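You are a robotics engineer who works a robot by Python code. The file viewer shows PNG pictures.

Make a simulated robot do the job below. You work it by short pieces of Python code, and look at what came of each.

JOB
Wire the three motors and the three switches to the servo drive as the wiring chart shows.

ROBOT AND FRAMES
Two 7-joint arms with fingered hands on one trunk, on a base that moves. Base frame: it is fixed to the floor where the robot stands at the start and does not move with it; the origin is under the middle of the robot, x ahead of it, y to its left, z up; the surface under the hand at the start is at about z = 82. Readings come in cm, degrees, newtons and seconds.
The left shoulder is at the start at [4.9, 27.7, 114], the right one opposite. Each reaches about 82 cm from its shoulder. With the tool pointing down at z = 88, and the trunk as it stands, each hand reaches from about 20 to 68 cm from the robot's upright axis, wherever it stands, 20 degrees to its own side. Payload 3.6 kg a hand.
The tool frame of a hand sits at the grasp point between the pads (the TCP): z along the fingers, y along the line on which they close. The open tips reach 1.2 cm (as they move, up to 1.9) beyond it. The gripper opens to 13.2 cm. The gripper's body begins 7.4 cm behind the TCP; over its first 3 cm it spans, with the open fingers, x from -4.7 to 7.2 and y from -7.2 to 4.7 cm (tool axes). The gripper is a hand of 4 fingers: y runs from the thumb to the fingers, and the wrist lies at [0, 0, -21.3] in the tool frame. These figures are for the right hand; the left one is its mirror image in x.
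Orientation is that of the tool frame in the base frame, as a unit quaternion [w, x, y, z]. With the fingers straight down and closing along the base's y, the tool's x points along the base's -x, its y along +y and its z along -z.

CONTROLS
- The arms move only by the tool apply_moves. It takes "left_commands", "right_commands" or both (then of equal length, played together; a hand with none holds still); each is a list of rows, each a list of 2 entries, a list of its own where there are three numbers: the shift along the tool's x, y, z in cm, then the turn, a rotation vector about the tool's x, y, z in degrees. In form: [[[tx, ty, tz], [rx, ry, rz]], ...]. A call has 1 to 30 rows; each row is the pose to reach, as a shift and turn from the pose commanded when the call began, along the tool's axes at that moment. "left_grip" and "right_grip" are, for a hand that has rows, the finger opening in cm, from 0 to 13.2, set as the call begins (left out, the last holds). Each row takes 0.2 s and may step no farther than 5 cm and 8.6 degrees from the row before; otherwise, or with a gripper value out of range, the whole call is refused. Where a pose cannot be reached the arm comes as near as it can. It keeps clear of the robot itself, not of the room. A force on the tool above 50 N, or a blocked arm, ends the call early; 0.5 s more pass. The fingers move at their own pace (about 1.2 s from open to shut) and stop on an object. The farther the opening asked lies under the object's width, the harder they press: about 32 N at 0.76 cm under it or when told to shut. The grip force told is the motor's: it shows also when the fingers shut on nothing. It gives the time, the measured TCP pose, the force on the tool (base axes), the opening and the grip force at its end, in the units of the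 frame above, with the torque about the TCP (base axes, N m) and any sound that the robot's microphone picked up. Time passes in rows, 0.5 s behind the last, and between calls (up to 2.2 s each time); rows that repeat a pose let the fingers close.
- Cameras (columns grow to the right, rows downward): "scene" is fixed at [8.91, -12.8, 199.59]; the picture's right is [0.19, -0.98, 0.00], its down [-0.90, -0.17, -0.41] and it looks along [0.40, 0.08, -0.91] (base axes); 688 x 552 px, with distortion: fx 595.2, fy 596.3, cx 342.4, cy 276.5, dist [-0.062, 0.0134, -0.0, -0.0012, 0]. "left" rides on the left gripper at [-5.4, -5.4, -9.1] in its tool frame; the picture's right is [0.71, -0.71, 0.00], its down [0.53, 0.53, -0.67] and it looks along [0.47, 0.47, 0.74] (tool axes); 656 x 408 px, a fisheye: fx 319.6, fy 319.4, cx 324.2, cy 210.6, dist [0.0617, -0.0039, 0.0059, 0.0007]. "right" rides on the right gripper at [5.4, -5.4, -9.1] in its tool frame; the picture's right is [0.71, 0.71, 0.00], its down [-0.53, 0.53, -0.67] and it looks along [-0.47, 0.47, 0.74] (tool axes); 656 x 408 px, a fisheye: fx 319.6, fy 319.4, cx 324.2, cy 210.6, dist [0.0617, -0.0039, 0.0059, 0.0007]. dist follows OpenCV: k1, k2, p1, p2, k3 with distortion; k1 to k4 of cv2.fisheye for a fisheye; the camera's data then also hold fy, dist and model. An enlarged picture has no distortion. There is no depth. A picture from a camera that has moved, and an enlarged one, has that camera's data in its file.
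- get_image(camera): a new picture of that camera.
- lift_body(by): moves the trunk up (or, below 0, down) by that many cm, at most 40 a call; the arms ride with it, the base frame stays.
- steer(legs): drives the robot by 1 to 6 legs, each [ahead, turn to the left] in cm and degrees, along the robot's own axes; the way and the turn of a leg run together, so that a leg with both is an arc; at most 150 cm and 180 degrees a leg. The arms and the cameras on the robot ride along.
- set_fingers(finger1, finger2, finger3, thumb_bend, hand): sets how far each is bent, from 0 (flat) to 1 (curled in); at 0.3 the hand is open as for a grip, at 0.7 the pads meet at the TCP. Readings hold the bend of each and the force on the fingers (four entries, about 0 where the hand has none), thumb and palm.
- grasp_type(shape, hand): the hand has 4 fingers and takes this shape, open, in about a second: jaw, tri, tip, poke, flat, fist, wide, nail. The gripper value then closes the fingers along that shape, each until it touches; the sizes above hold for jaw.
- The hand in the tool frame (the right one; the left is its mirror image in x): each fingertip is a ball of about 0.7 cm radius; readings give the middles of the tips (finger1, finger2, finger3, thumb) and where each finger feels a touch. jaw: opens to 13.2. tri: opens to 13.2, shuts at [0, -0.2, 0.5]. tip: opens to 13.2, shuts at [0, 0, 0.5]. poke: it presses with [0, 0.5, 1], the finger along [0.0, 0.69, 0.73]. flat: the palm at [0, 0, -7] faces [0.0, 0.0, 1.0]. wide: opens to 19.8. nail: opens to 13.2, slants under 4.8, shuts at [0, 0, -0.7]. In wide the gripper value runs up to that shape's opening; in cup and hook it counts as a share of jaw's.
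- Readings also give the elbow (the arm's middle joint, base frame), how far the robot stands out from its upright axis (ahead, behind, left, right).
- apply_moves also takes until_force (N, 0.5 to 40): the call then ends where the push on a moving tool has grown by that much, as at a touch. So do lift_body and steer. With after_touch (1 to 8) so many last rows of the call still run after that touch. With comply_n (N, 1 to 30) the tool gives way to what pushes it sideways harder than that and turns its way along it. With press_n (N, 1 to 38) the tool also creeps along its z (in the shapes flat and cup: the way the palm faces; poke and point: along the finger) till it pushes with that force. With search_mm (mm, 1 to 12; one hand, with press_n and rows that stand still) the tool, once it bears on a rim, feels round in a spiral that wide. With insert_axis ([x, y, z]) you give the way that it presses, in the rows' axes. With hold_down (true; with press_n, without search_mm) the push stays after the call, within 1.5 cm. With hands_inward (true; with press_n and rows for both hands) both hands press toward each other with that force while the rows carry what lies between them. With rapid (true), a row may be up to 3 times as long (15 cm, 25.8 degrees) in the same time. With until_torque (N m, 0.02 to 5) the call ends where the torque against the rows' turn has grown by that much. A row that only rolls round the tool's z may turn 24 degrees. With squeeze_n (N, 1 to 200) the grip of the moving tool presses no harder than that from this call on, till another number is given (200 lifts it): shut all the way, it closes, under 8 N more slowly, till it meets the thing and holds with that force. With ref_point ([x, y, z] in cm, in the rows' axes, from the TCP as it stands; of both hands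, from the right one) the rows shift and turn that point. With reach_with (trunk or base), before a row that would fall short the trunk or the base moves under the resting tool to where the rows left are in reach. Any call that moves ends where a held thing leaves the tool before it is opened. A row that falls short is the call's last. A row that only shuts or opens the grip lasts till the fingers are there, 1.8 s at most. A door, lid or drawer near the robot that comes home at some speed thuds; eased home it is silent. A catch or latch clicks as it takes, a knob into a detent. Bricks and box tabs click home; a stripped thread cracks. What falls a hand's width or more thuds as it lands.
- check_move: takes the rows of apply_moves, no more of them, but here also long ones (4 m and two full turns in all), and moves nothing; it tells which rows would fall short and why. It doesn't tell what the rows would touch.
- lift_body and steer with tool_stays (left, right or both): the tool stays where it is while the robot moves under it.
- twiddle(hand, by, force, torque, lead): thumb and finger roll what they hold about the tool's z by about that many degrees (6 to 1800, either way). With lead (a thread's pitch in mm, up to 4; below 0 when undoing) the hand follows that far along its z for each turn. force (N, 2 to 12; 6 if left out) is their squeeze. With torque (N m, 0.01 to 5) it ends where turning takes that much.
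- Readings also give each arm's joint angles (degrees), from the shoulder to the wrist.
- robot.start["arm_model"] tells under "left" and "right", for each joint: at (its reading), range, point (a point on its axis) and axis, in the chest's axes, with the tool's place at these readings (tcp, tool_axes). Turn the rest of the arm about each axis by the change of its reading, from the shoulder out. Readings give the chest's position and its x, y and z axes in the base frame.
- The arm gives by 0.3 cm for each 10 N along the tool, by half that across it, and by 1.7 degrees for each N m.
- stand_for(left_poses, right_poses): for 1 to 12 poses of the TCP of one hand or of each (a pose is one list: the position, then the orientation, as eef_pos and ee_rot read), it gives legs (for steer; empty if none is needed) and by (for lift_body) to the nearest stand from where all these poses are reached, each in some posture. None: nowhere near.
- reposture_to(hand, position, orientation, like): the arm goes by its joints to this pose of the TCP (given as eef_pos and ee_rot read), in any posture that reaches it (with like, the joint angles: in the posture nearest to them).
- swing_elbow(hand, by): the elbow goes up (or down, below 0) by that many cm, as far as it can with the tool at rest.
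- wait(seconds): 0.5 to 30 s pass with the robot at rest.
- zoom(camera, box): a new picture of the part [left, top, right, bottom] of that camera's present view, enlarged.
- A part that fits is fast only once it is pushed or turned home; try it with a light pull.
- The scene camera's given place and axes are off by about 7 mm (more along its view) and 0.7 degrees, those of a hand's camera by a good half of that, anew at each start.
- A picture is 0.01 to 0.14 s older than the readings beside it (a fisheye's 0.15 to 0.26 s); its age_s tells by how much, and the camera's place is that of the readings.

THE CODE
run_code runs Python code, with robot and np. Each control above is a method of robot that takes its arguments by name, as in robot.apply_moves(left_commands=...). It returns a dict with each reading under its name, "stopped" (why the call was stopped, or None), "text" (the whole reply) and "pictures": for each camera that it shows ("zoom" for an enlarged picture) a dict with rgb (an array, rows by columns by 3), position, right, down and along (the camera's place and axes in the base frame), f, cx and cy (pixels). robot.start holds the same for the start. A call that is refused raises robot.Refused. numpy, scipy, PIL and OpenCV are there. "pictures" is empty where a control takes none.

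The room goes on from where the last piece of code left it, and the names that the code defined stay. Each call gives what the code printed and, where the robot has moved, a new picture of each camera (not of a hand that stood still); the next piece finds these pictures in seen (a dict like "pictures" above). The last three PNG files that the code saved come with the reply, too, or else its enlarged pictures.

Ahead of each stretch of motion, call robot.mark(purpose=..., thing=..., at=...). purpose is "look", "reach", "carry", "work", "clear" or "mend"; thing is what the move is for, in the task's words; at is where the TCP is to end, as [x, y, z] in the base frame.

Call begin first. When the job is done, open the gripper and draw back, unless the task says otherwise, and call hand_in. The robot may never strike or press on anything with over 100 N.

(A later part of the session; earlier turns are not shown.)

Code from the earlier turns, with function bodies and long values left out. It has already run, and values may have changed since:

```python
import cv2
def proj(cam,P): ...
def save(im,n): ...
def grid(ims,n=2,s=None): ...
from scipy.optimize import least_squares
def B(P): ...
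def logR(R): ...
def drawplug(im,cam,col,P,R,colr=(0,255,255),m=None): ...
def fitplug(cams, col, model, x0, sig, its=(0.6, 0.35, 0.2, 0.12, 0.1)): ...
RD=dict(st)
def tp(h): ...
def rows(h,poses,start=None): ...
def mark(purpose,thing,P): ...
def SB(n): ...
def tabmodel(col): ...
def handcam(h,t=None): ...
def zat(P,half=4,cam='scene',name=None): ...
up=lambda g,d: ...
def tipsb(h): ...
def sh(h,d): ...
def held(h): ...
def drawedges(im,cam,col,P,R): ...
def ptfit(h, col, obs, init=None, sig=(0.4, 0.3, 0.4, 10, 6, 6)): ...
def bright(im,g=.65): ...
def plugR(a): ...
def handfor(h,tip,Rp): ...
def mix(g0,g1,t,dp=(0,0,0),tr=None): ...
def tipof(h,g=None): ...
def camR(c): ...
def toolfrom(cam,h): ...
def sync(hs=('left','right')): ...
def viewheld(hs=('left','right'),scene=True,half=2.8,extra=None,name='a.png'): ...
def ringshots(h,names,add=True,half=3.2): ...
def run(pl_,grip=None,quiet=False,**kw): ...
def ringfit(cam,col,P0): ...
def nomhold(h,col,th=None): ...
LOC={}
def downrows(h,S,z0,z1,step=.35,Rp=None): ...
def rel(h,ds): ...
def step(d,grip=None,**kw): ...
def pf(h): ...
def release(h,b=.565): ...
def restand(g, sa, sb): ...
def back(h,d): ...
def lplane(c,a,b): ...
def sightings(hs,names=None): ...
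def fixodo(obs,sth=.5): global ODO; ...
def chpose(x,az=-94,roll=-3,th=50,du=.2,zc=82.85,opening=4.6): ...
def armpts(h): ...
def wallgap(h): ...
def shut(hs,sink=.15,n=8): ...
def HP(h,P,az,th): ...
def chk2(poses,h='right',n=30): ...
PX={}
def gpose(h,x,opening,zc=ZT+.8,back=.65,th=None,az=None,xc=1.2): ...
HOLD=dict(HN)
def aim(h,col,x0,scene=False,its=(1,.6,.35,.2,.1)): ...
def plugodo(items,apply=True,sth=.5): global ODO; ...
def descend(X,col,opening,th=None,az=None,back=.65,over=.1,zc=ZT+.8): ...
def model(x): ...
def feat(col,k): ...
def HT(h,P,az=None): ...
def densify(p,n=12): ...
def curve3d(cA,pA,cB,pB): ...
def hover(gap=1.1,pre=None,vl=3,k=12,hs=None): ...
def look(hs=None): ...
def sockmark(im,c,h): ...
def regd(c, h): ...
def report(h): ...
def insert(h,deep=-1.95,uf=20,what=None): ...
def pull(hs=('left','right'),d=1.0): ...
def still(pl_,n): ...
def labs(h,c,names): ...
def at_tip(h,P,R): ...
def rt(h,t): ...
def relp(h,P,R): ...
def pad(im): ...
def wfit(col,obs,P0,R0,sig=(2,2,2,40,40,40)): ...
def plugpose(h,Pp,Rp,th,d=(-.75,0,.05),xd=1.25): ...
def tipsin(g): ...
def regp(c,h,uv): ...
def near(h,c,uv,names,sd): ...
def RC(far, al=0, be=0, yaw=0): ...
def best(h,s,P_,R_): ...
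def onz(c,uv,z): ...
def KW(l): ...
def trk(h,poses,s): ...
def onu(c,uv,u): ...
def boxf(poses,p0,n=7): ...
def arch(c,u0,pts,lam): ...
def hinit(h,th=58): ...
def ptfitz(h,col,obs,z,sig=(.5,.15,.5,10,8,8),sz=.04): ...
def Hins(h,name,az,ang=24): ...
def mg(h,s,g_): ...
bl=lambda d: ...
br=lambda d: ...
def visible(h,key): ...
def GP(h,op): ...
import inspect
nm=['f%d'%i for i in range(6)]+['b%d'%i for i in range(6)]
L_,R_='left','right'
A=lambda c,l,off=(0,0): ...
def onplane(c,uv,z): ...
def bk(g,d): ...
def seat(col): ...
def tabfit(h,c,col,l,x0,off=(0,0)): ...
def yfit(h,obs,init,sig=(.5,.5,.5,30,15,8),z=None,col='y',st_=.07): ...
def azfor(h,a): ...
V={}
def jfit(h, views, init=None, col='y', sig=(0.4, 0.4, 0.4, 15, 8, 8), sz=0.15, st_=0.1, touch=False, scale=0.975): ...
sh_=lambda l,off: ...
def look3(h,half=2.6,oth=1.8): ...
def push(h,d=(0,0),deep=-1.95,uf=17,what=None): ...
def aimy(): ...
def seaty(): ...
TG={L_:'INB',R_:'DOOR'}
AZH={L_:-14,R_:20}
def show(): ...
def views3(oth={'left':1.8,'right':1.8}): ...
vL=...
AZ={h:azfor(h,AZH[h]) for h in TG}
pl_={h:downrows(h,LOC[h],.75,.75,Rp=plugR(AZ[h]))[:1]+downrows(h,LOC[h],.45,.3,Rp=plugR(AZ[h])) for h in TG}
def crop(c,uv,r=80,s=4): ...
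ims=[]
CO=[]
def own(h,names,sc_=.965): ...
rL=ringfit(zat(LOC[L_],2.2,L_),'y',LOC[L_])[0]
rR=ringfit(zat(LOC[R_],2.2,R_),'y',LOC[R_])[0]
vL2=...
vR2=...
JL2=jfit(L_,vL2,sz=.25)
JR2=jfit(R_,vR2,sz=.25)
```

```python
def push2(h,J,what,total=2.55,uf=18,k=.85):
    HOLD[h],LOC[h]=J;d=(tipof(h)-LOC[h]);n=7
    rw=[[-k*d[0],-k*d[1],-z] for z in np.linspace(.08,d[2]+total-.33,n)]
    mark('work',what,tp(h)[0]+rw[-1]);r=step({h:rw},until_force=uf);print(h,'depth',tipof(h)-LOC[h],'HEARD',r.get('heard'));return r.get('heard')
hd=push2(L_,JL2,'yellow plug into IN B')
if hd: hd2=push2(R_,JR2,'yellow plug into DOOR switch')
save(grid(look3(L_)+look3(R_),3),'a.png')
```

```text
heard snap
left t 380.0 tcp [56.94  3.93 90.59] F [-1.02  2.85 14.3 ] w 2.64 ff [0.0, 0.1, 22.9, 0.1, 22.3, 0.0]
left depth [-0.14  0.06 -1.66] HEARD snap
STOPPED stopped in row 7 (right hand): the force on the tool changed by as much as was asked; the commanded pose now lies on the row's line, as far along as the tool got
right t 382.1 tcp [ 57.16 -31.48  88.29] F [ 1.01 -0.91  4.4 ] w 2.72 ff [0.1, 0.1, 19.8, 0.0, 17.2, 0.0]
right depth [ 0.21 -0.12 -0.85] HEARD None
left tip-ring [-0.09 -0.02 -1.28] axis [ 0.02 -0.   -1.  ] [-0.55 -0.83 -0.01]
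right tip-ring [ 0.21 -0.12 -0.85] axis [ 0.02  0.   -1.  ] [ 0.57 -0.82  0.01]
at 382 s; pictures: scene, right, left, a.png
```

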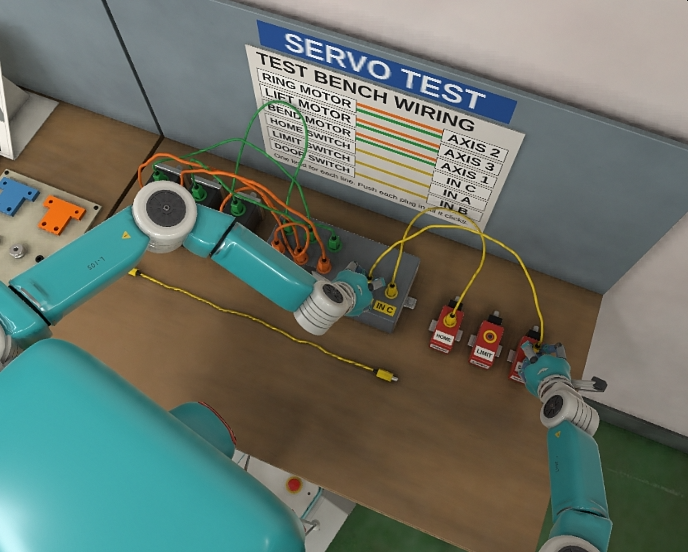

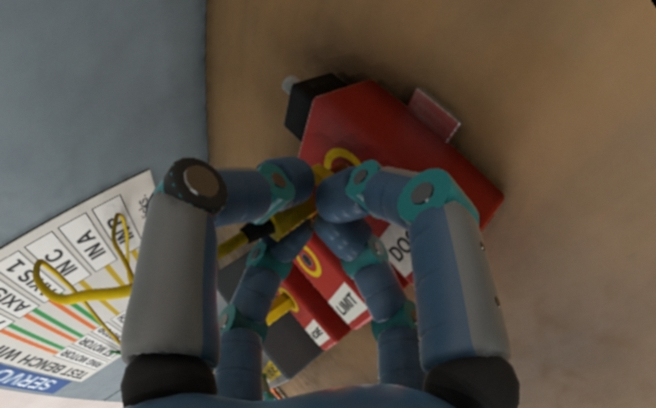

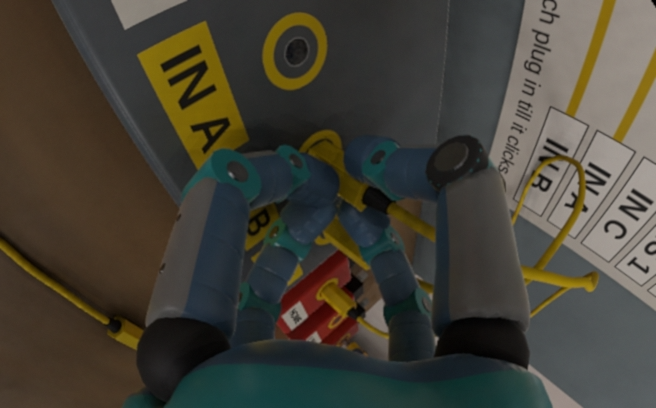

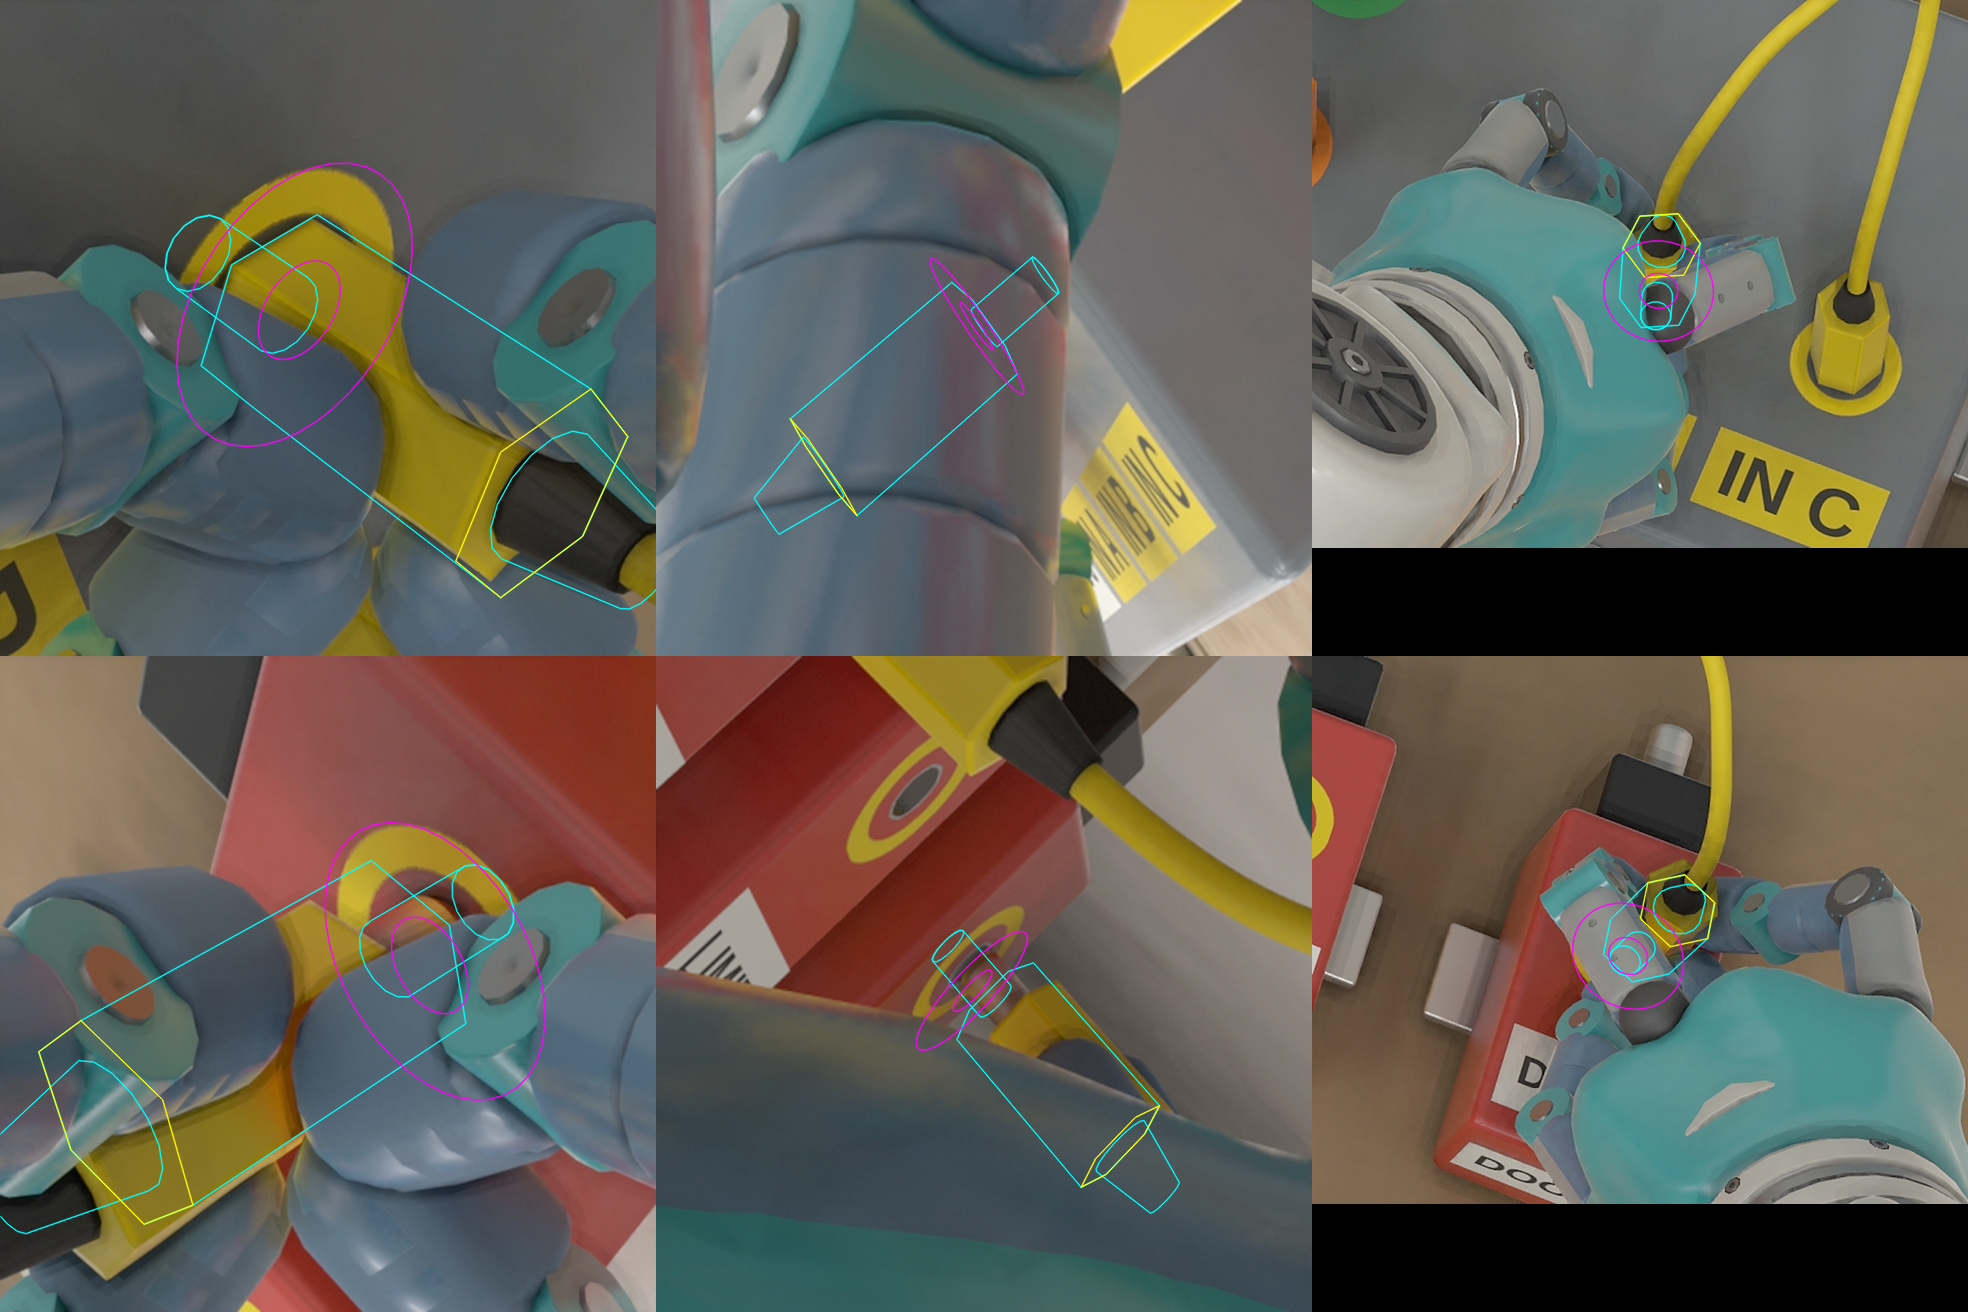

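```python
h=R_;Pp,Rp=held(h);Pp=Pp-Rp[:,0]*.8
V[h]=[zat(Pp+Rp[:,0]*.6,2.8,h),zat(Pp+Rp[:,0]*1.8,2.2,L_),zat(Pp+Rp[:,0]*.3,2.2)]
save(grid([pad(bright(c['rgb'])) for c in V[h]],3),'a.png')
p,R=tp(h);HOLD[h]=(R.T@(Pp-p),HOLD[h][1])
for c in V[h]: print(labs(h,c,nm+['tip','rel']),proj(c,LOC[h])[0].round())
print(RD['right_fingertips'],RD['right_touch'],RD['right_bend'],RD['right_torque'])
```

```text
{'f0': [389, 202], 'f1': [458, 262], 'f2': [476, 351], 'f3': [426, 373], 'f4': [363, 316], 'f5': [343, 234], 'b0': [112, 355], 'b1': [185, 429], 'b2': [216, 524], 'b3': [176, 538], 'b4': [111, 469], 'b5': [79, 380], 'tip': [495, 238], 'rel': [40, 514]} [501. 261.]
{'f0': [362, 336], 'f1': [324, 374], 'f2': [298, 385], 'f3': [311, 356], 'f4': [350, 316], 'f5': [375, 307], 'b0': [488, 481], 'b1': [450, 522], 'b2': [425, 536], 'b3': [440, 507], 'b4': [480, 465], 'b5': [504, 453], 'tip': [289, 289], 'rel': [510, 546]} [282. 298.]
{'f0': [365, 281], 'f1': [358, 317], 'f2': [321, 325], 'f3': [292, 297], 'f4': [299, 262], 'f5': [335, 254], 'b0': [404, 245], 'b1': [397, 281], 'b2': [360, 289], 'b3': [329, 261], 'b4': [337, 225], 'b5': [374, 217], 'tip': [313, 303], 'rel': [380, 240]} [307. 308.]
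[[0.59, 0.04, -0.16], [0.02, 0.51, -0.28], [-1.48, -0.03, 0.3], [0.06, -1.37, 0.21]] [None, None, [-1.26, -0.17, 0.44], [-0.24, -1.18, 0.14]] [0.73, 0.74, 0.66, 0.63] [-0.04, -0.1, 0.02]
at 382 s; pictures: a.png
```

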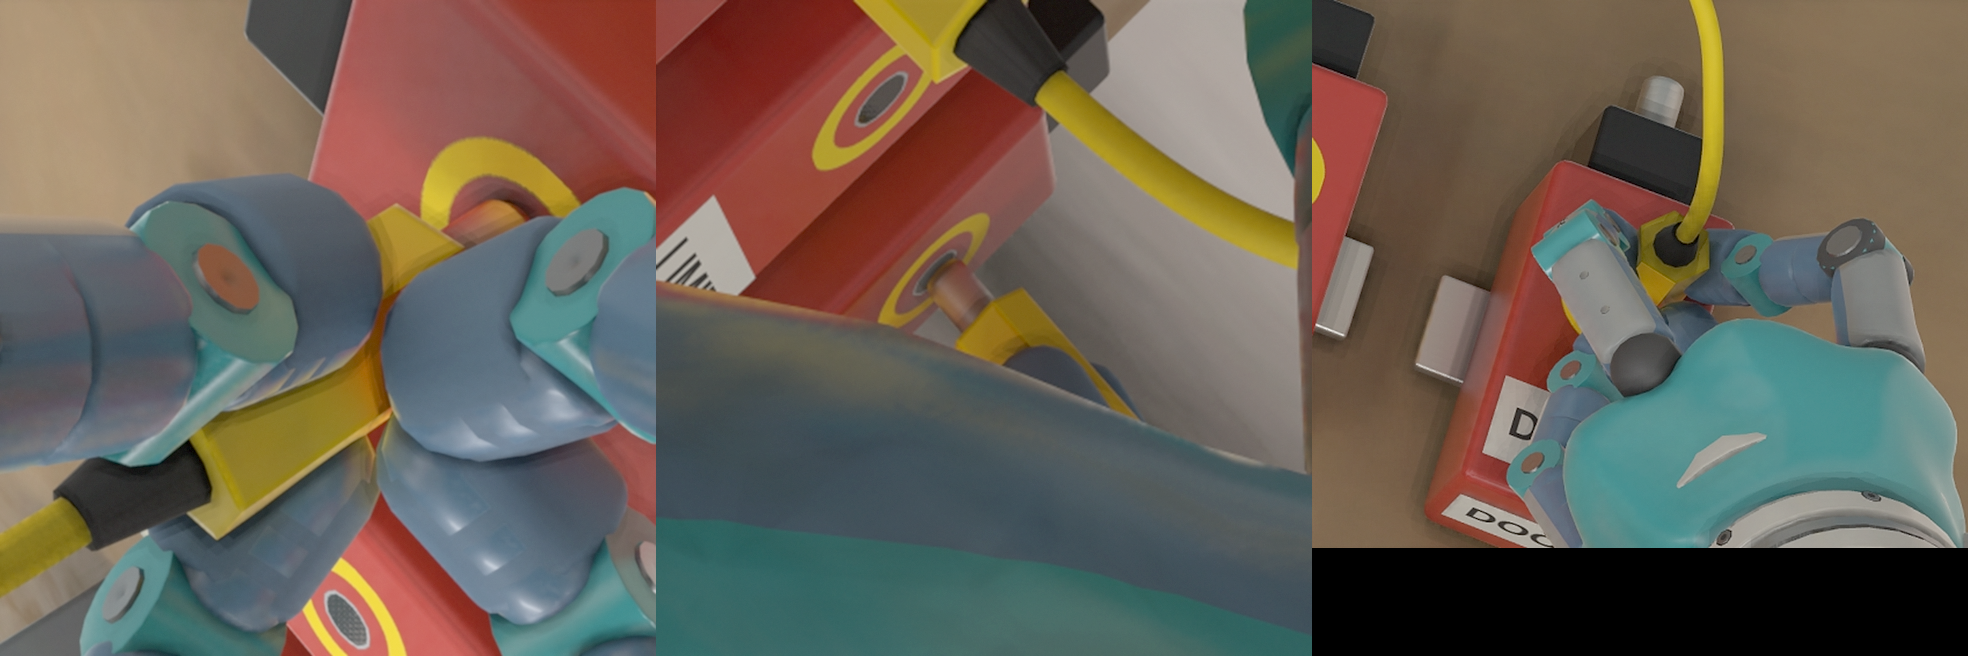

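```python
ims=[];CO=[]
for c,uv in[(V[h][0],(470,210)),(V[h][1],(320,300)),(V[h][2],(360,260))]:
    im,o_=crop(c,uv);ims.append(im);CO.append(o_)
for c,uv in[(V[h][0],(210,480))]:
    im,o_=crop(c,uv);ims.append(im);CO.append(o_)
save(grid(ims,2),'a.png');print(CO)
for c in V[h]: print(ringfit(c,'y',LOC[h]))
```

```text
[(390, 130, 4), (240, 220, 4), (280, 180, 4), (130, 400, 4)]
(array([ 57.87, -31.09,  86.23]), np.float64(1.2520580733601803), 33)
None
None
at 382 s; pictures: a.png
```

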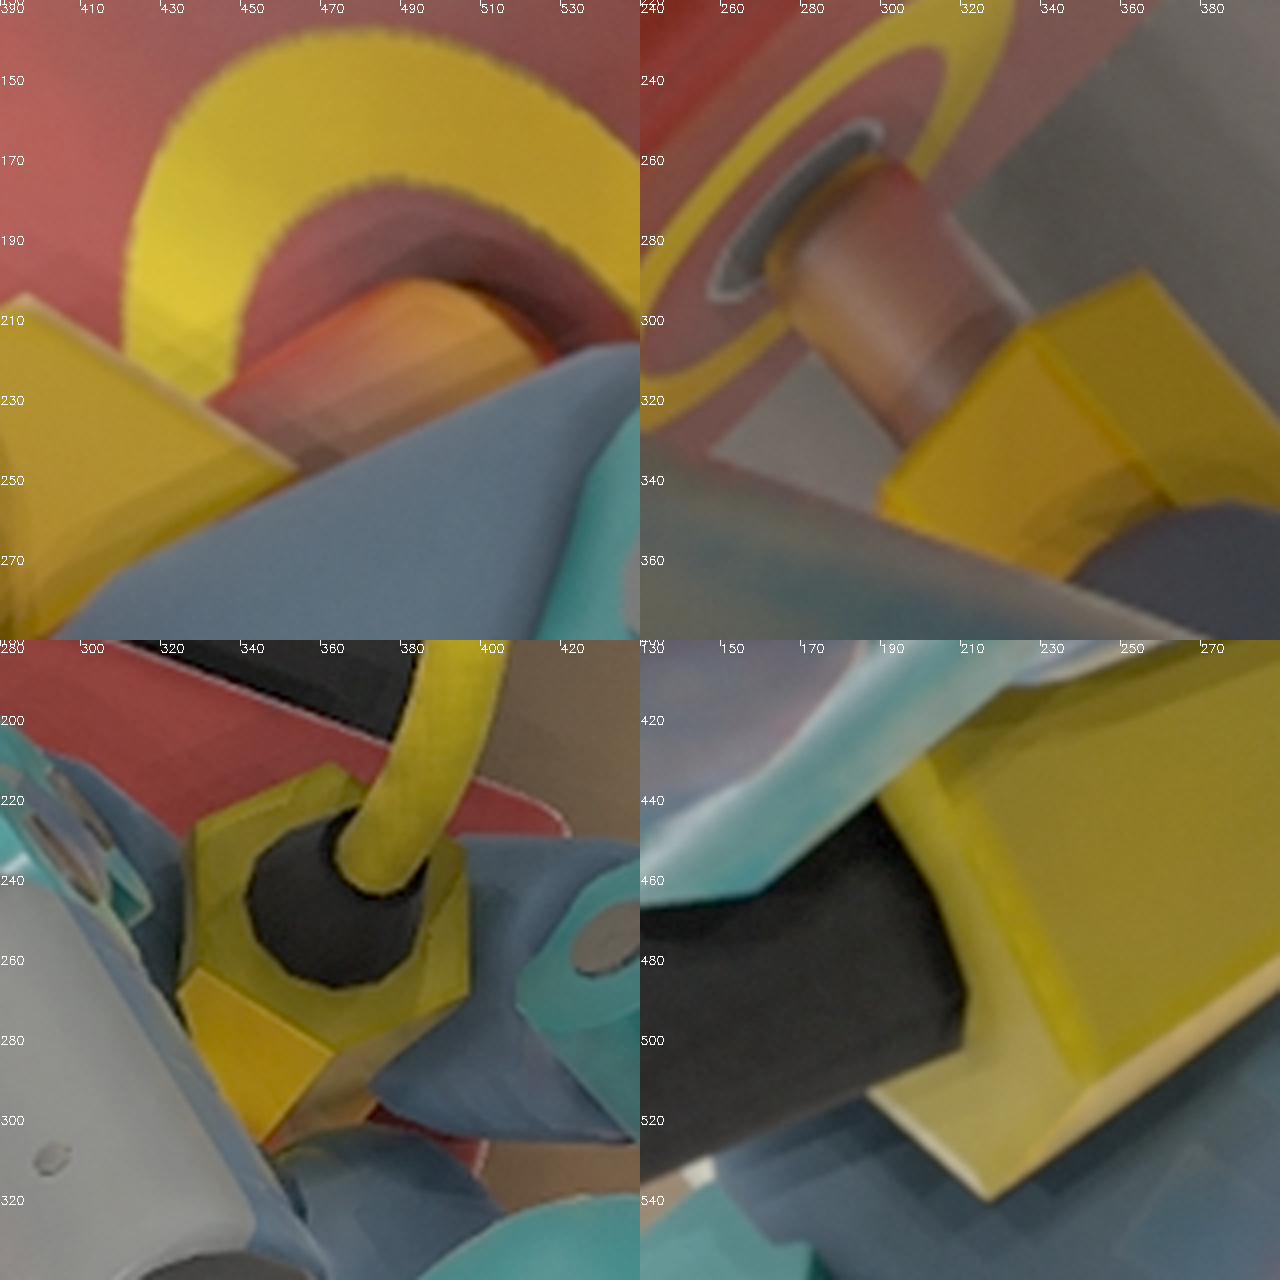

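```python
c=V[R_][0]
P2=np.array([onplane(c,np.array(u,float)/4+[390,130],86.05) for u in [(124,340),(125,260),(150,170),(200,95),(280,42),(380,27),(480,50),(570,100),(630,152)]])
P1=np.array([onplane(c,np.array(u,float)/4+[390,130],86.05) for u in [(238,360),(245,280),(290,212),(390,180),(480,197),(560,245),(630,305)]])
s=least_squares(lambda x:np.r_[np.linalg.norm(P2[:,:2]-x[:2],axis=1)-x[2],np.linalg.norm(P1[:,:2]-x[:2],axis=1)-x[3],(x[2]-1.29)*1,(x[3]-x[2]*.69)*.3],[58,-31,1.29,.9]);print(s.x,s.fun.round(2))
vR3=[(c,np.r_[s.x[:2],86.05],.03,[('f0',(396.5,203.5),.025),('f1',(465,248),.05),('b2',(242,511),.03),('b3',(217,540),.025),('b1',(200,428),.07)]),
     (V[R_][1],onplane(V[R_][1],(279,272.5),86),.02,[('tip',(289.5,277),.04),('f4',(337,301),.03),('f3',(300.5,343),.03),('f5',(366,287.5),.03)]),
     (V[R_][2],SB('DOOR'),.03,[('b5',(364,210),.04),('b4',(329,226),.04),('b3',(329.5,262),.04),('b2',(363,283),.03),('b1',(397,268),.04),('relb',(363.5,245.5),.04),('rel',(376,232),.04)])]
JR3=jfit(R_,vR3,sig=(.6,.5,.5,25,12,12),sz=.25,touch=False)
JR3=jfit(R_,vR3,sig=(.6,.5,.5,25,12,12),sz=.25,touch=True)
```

```text
[ 57.95 -30.9    1.29   0.9 ] [ 0.    0.01  0.   -0.   -0.01  0.    0.   -0.   -0.02 -0.03  0.01  0.01 -0.    0.   -0.    0.01 -0.    0.  ]
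right x [  0.18  -0.08   0.09 -10.44  -2.36   2.42   0.97] ring [-0.31  0.03  0.05] shifts [ 0.27  0.01 -0.13  0.24 -0.01  0.14] 
  res [[0.01, 0.0, 0.01, 0.01, 0.08, 'ring 0.02'], [0.06, 0.02, 0.02, 0.02, 'ring 0.00'], [0.02, 0.03, 0.02, 0.01, 0.01, 0.02, 0.06, 'ring 0.01']] 
  tip-ring [ 0.1  -0.37 -0.04] sd [0.02 0.06 0.03] axis [ 0.02 -0.06 -1.  ] off axis 45.7 tips [[0.65, -0.2, 1.37], [0.47, -0.87, 1.09], [-0.19, -0.83, -0.47], [-0.04, 0.93, 0.56]]
right x [  0.19  -0.09   0.07 -10.43  -2.36   2.45   0.97] ring [-0.31  0.05  0.03] shifts [ 0.26 -0.02 -0.12  0.24 -0.03  0.14] 
  res [[0.01, 0.0, 0.01, 0.01, 0.07, 'ring 0.02'], [0.06, 0.02, 0.02, 0.03, 'ring 0.01'], [0.02, 0.03, 0.02, 0.01, 0.01, 0.02, 0.05, 'ring 0.01']] 
  tip-ring [ 0.1  -0.37 -0.03] sd [0.02 0.06 0.02] axis [ 0.02 -0.06 -1.  ] off axis 45.7 tips [[0.64, -0.2, 1.39], [0.46, -0.87, 1.11], [-0.2, -0.82, -0.46], [-0.05, 0.93, 0.58]]
at 382 s; pictures: none, as the robot has not moved
```

```python
h=R_;HOLD[h],LOC[h]=JR3;AZ[h]=azfor(h,AZH[h])
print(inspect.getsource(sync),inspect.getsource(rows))
cur=tp(h);tgt=downrows(h,LOC[h],.3,.3,Rp=plugR(AZ[h]))[0];print('move',tgt[0]-cur[0],np.degrees(logR(tgt[1]@cur[1].T)))
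```

```text
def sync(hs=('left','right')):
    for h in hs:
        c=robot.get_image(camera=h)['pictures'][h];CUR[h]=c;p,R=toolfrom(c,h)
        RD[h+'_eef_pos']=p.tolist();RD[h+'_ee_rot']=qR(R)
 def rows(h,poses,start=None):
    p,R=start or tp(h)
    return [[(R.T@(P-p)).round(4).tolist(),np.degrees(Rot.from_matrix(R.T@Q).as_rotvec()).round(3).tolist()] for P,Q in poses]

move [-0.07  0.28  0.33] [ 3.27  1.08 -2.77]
at 382 s; pictures: none, as the robot has not moved
```

```python
print(B(RD['right_contact_force']),tp(R_)[0])
```

```text
[ 1.01 -0.91  4.4 ] [ 57.16 -31.48  88.29]
at 382 s; pictures: none, as the robot has not moved
```

```python
mark('mend','yellow plug into DOOR switch',tgt[0]-[0,0,2])
r=run({h:[up(cur,.4),up(tgt,.1),up(tgt,.05)]})
r=step({h:[[0,0,-z] for z in(.3,.6,.9,1.15)]},until_force=4);print(tipof(h)-LOC[h],r.get('heard'))
Pp,Rp=held(h);V[h]=[zat(Pp+Rp[:,0]*.6,2.8,h),zat(Pp+Rp[:,0]*1.8,2.2,L_),zat(Pp+Rp[:,0]*.3,2.2)]
save(grid([pad(bright(c['rgb'])) for c in V[h]],3),'a.png')
```

```text
left_touch [None, None, [1.19, -0.21, 0.28], [0.3, -1.45, 0.45]]
right_touch [None, None, [-1.21, -0.25, 0.29], [-0.26, -1.32, 0.16]]
right t 384.3 tcp [ 57.05 -31.27  88.51] F [0.43 0.4  0.1 ] w 2.61 ff [0.1, 0.0, 14.1, 0.0, 13.6, 0.0] q [58, 63, -83, 72, -63, 18, 17] err [-0.04 -0.07 -0.16] [0.09 0.98 0.14]
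STOPPED stopped in row 4 (right hand): the force on the tool changed by as much as was asked; the commanded pose now lies on the row's line, as far along as the tool got
right t 385.6 tcp [ 57.08 -31.18  87.9 ] F [-0.9  -1.52 -1.2 ] w 2.56 ff [0.1, 0.1, 20.6, 0.0, 20.6, 0.0]
[-0.04  0.01 -0.43] None
at 386 s; pictures: scene, right, a.png
```

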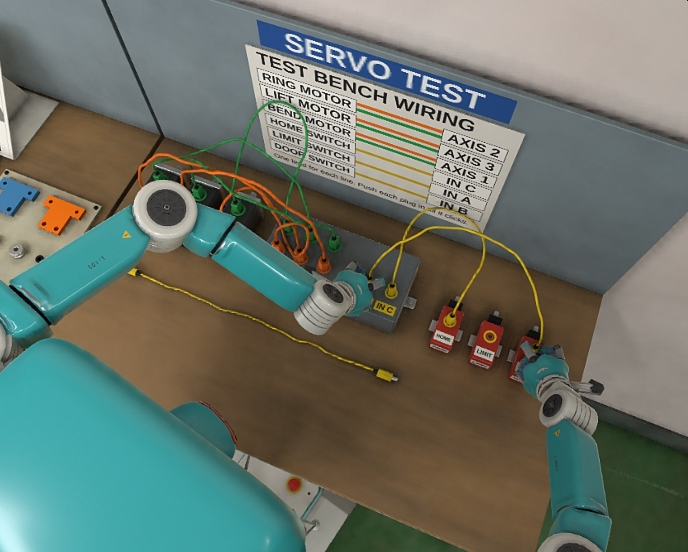

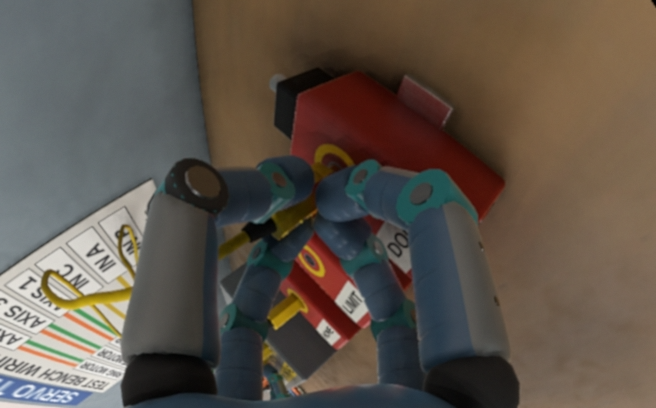

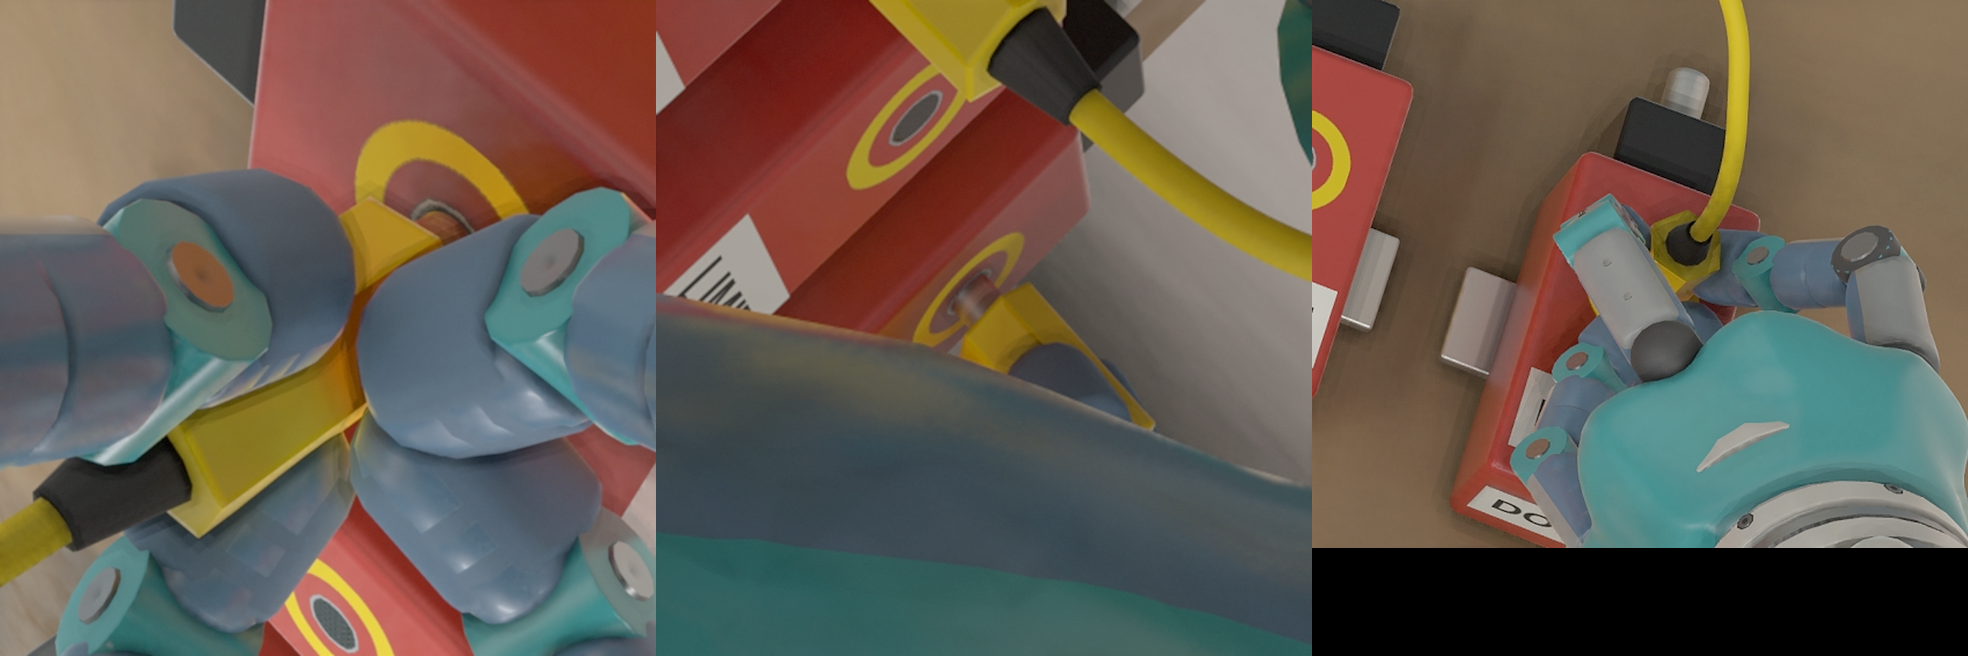

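```python
mark('work','yellow plug into DOOR switch',tp(h)[0]-[0,0,1.4])
r=step({h:[[0,0,-z] for z in(.4,.8,1.15,1.45)]},until_force=18);print(tipof(h)-LOC[h],r.get('heard'))
Pp,Rp=held(h);V[h]=[zat(Pp+Rp[:,0]*.6,2.8,h),zat(Pp+Rp[:,0]*1.8,2.2,L_),zat(Pp+Rp[:,0]*.3,2.2)]
save(grid([pad(bright(c['rgb'])) for c in V[h]],3),'a.png')
```

```text
heard snap
right t 386.9 tcp [ 57.09 -31.32  87.38] F [-2.96 -0.02 12.8 ] w 2.59 ff [3.4, 0.0, 19.9, 0.1, 18.8, 0.0]
[-0.   -0.12 -0.94] snap
at 387 s; pictures: scene, right, a.png
```

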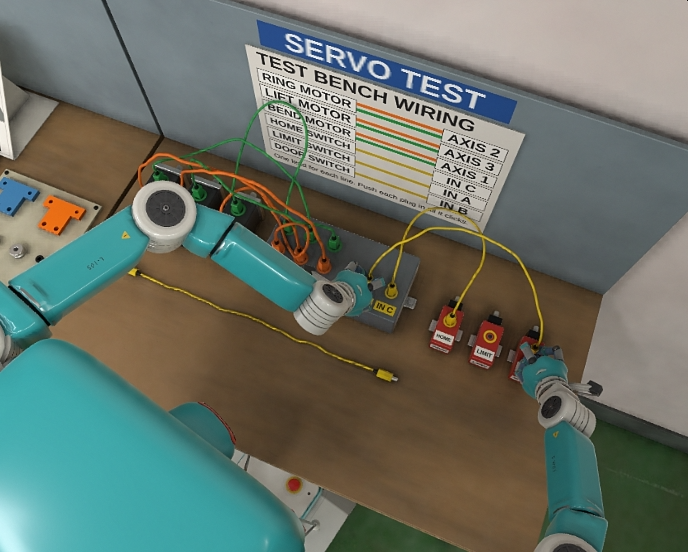

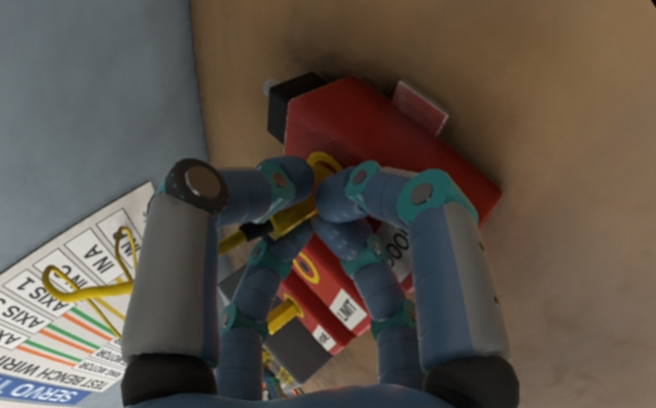

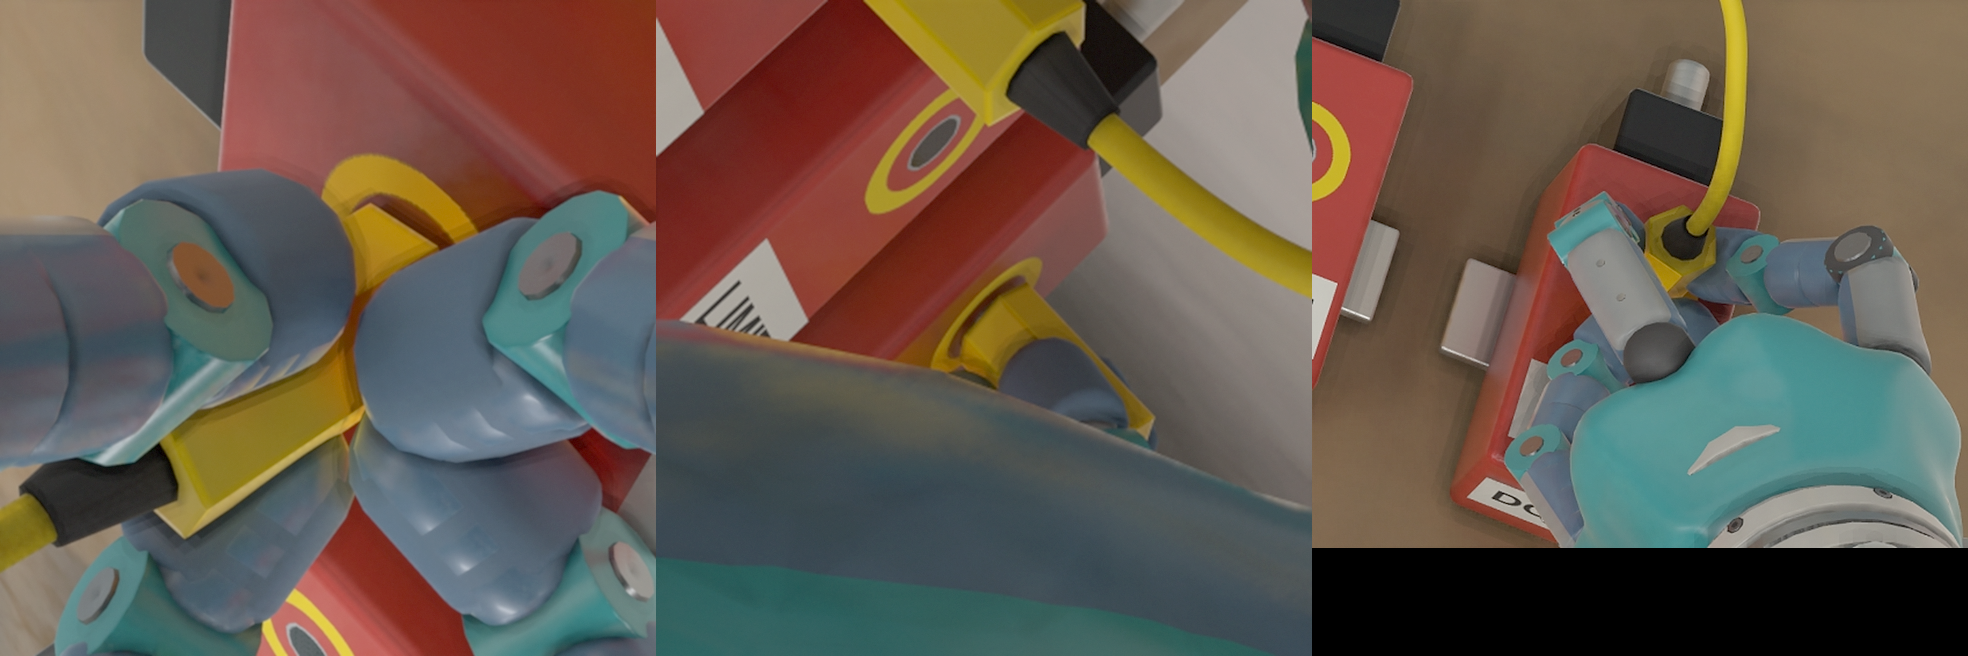

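```python
mark('work','light pull on the plugs',tp(L_)[0])
r=step({L_:[[0,0,.6],[0,0,1.0],[0,0,1.15]],R_:[[0,0,.55],[0,0,.95],[0,0,1.15]]});print([round((tipof(h)-LOC[h])[2],2) for h in TG],r.get('heard'))
ims=[]
for k in [('Y1',0),('Y1',1)]:
    c=zat((*PX[k][:2],83),4.5);x,n_,e,sd=fitplug([c],'y',tabmodel('y'),PX[k],np.array([.6,.6,3]),its=(1,.6,.35,.2,.1));print(k,x,x-PX[k],n_,round(e,3),sd)
    ims.append(drawplug(bright(c['rgb']),c,'y',*tabmodel('y')(x)[:2]))
    if n_>25 and e<.02: PX[k]=x
p,R=tp(R_);cam=p+R@np.array([5.4,-5.4,-9.1]);c=zat(cam,7);im=bright(c['rgb']);e_=R@np.array([.7071,-.7071,0])
for d in range(0,4): cv2.circle(im,tuple(proj(c,cam+e_*d)[0].round().astype(int).tolist()),3,(255,0,0),-1)
for d in range(1,4): cv2.circle(im,tuple(proj(c,cam+R[:,2]*d)[0].round().astype(int).tolist()),3,(0,0,255),-1)
ims.append(im);save(grid(ims,2),'a.png')
```

```text
heard pop
left t 388.1 tcp [57.19  3.9  92.02] F [-1.1   0.38  0.7 ] w 2.65 ff [0.1, 0.1, 23.6, 0.0, 22.3, 0.0]
right t 388.1 tcp [ 57.01 -31.23  87.34] F [ 0.55 -0.19 -4.8 ] w 2.55 ff [0.1, 0.0, 21.3, 0.0, 21.4, 0.0]
[np.float64(-0.22), np.float64(-1.0)] pop
('Y1', 0) [43.76 53.15 90.11] [ 0.    0.02 -0.91] 25 0.01 [0.01 0.03 0.66]
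('Y1', 1) [ 43.68  -5.75 -90.08] [-0.   -0.    0.07] 38 0.011 [0.01 0.01 0.47]
at 389 s; pictures: scene, left, a.png
```

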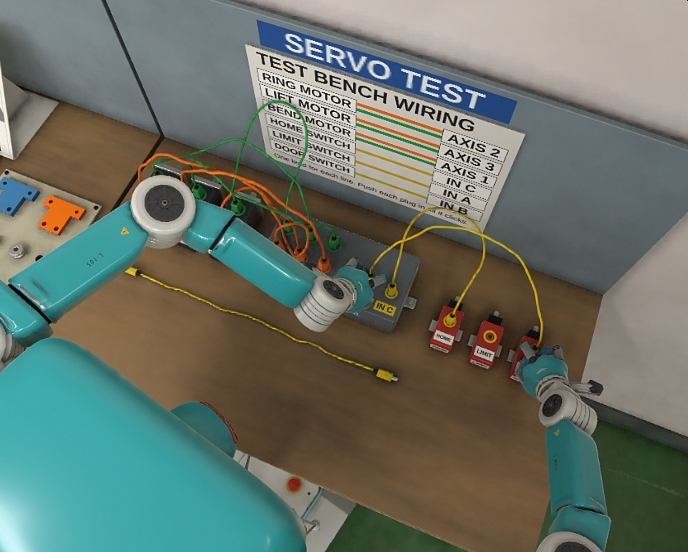

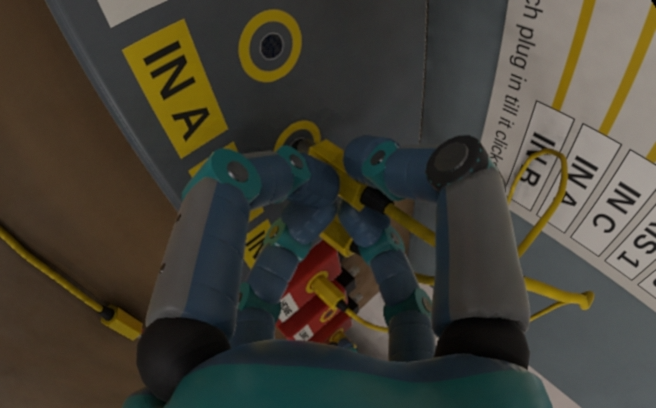

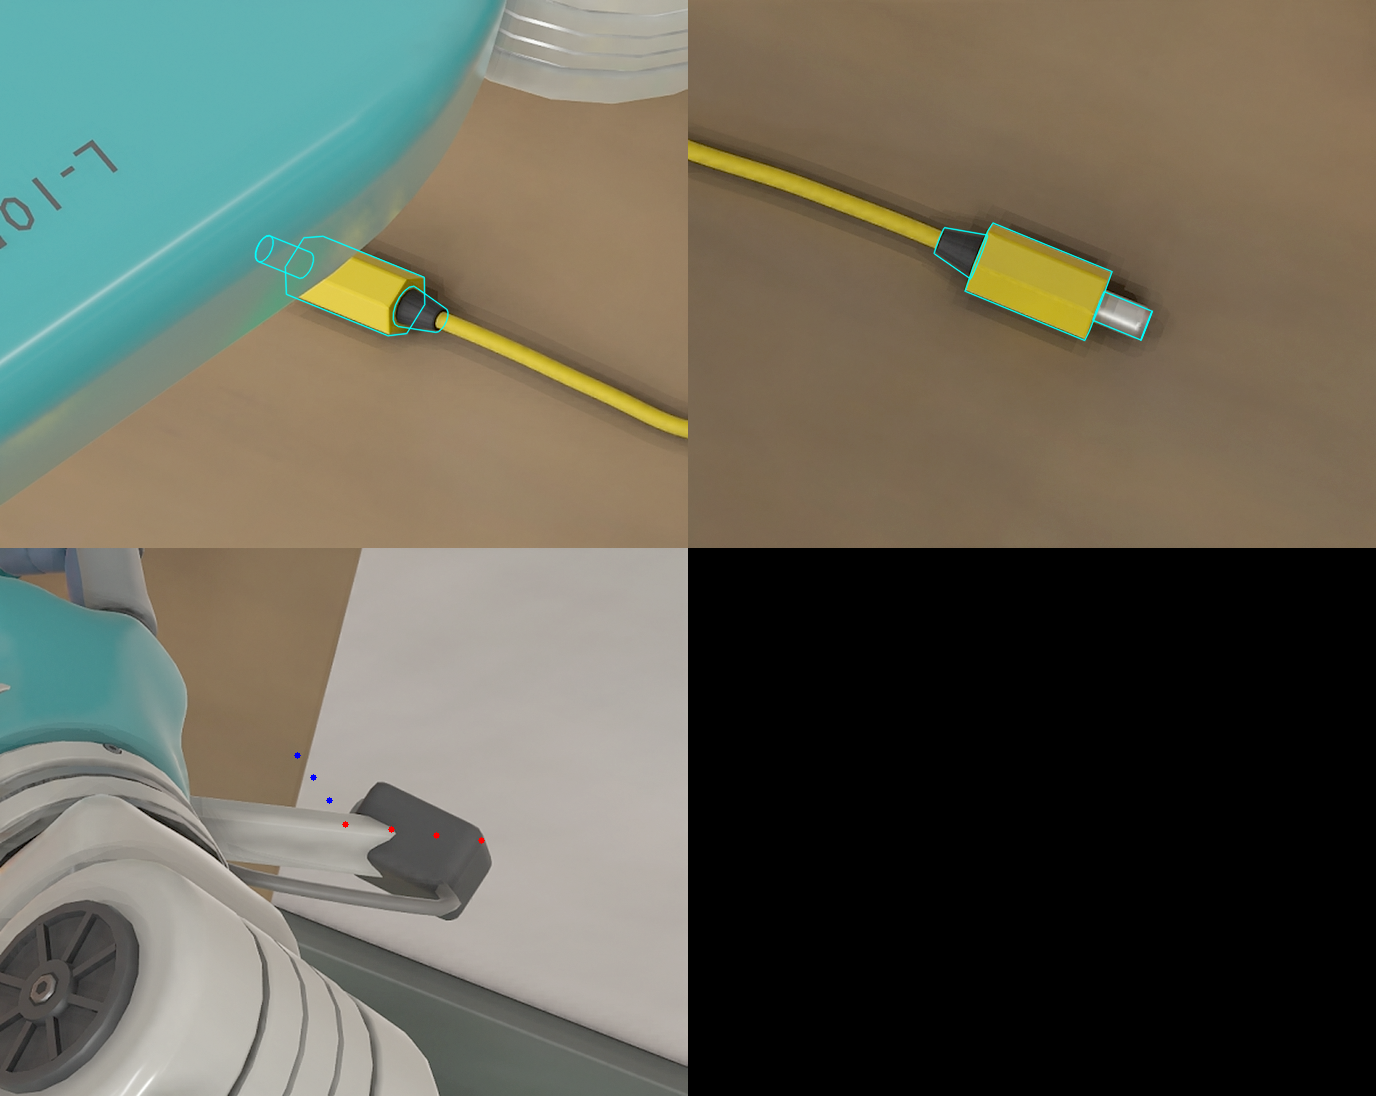

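```python
h=L_;save(grid(look3(L_),3),'a.png');print(ringfit(zat(LOC[h],2.2,h),'y',LOC[h]),LOC[h])
```

```text
left tip-ring [ 0.12  0.03 -0.22] axis [ 0.01  0.   -1.  ] [-0.55 -0.83 -0.01]
(array([57.96,  3.86, 89.07]), np.float64(1.2514666952726774), 42) [58.18  3.68 89.07]
at 389 s; pictures: a.png
```

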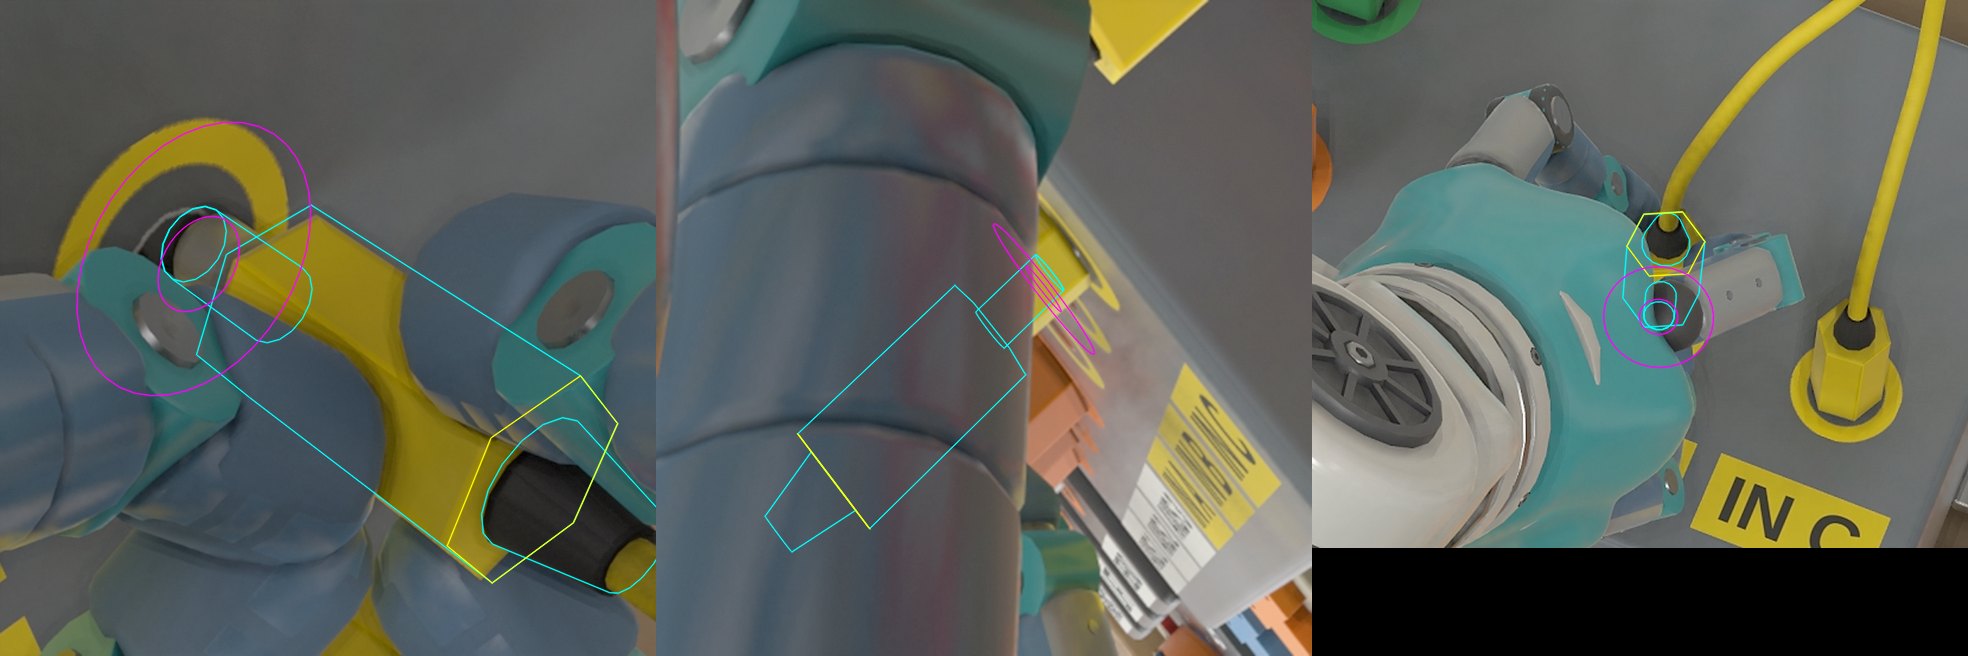

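```python
mark('mend','yellow plug into IN B',tp(L_)[0]-[0,0,1.5])
r=step({L_:[[-.03,0,-z] for z in np.linspace(.35,2.15,6)]},until_force=17);print(tipof(L_)-LOC[L_],r.get('heard'))
print([k for k in RD if 'comm' in k or 'aim' in k]);print(r['text'][:900])
```

```text
STOPPED stopped in row 5 (left hand): the force on the tool changed by as much as was asked; the commanded pose now lies on the row's line, as far along as the tool got
left t 390.1 tcp [57.09  3.82 91.92] F [-0.06  1.22  3.1 ] w 2.65 ff [0.0, 0.0, 24.9, 0.0, 23.9, 0.1]
[ 0.05 -0.06 -0.31] None
[]
t: 390.1
left_eef_pos: [56.34, -8.4, 92.1]
left_ee_rot: [-0.052, 0.775, -0.524, 0.35]
left_contact_force: [0.2, 1.2, 3.1]
left_torque: [-0.01, -0.05, 0.02]
left_width: 2.65
left_finger_force: 22.3
left_shape: jaw
left_bend: [0.74, 0.73, 0.67, 0.62]
left_finger forces: [0.0, 0.0, 24.9, 0.0, 23.9, 0.1]
left_fingertips: [[-0.49, 0.01, -0.22], [-0.05, 0.61, -0.23], [1.56, -0.04, 0.29], [0.08, -1.67, 0.33]]
left_touch: [-, -, [1.2, -0.31, 0.39], [0.17, -1.45, 0.42]]
left_joint angles: [85.0, 13.7, -96.6, 81.0, -138.4, 67.5, 149.0]
left_elbow: [48.9, 23.16, 120.18]
right_eef_pos: [49.33, -42.72, 87.42]
right_ee_rot: [0.365, -0.383, 0.842, -0.103]
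right_contact_force: [-1.4, 1.0, -1.0]
right_torque: [0.02, 0.07, -0.02]
right_width: 2.58
right_finger_force: 21.9
right_shape: jaw
right_bend: [0.73, 0.74, 0.66, 0.63]
right_finger forces: [0.0, 0.0, 21.1, 0.0, 21.1, 0.0]
right_fingertips: [[0.6, -0
at 391 s; pictures: scene
```

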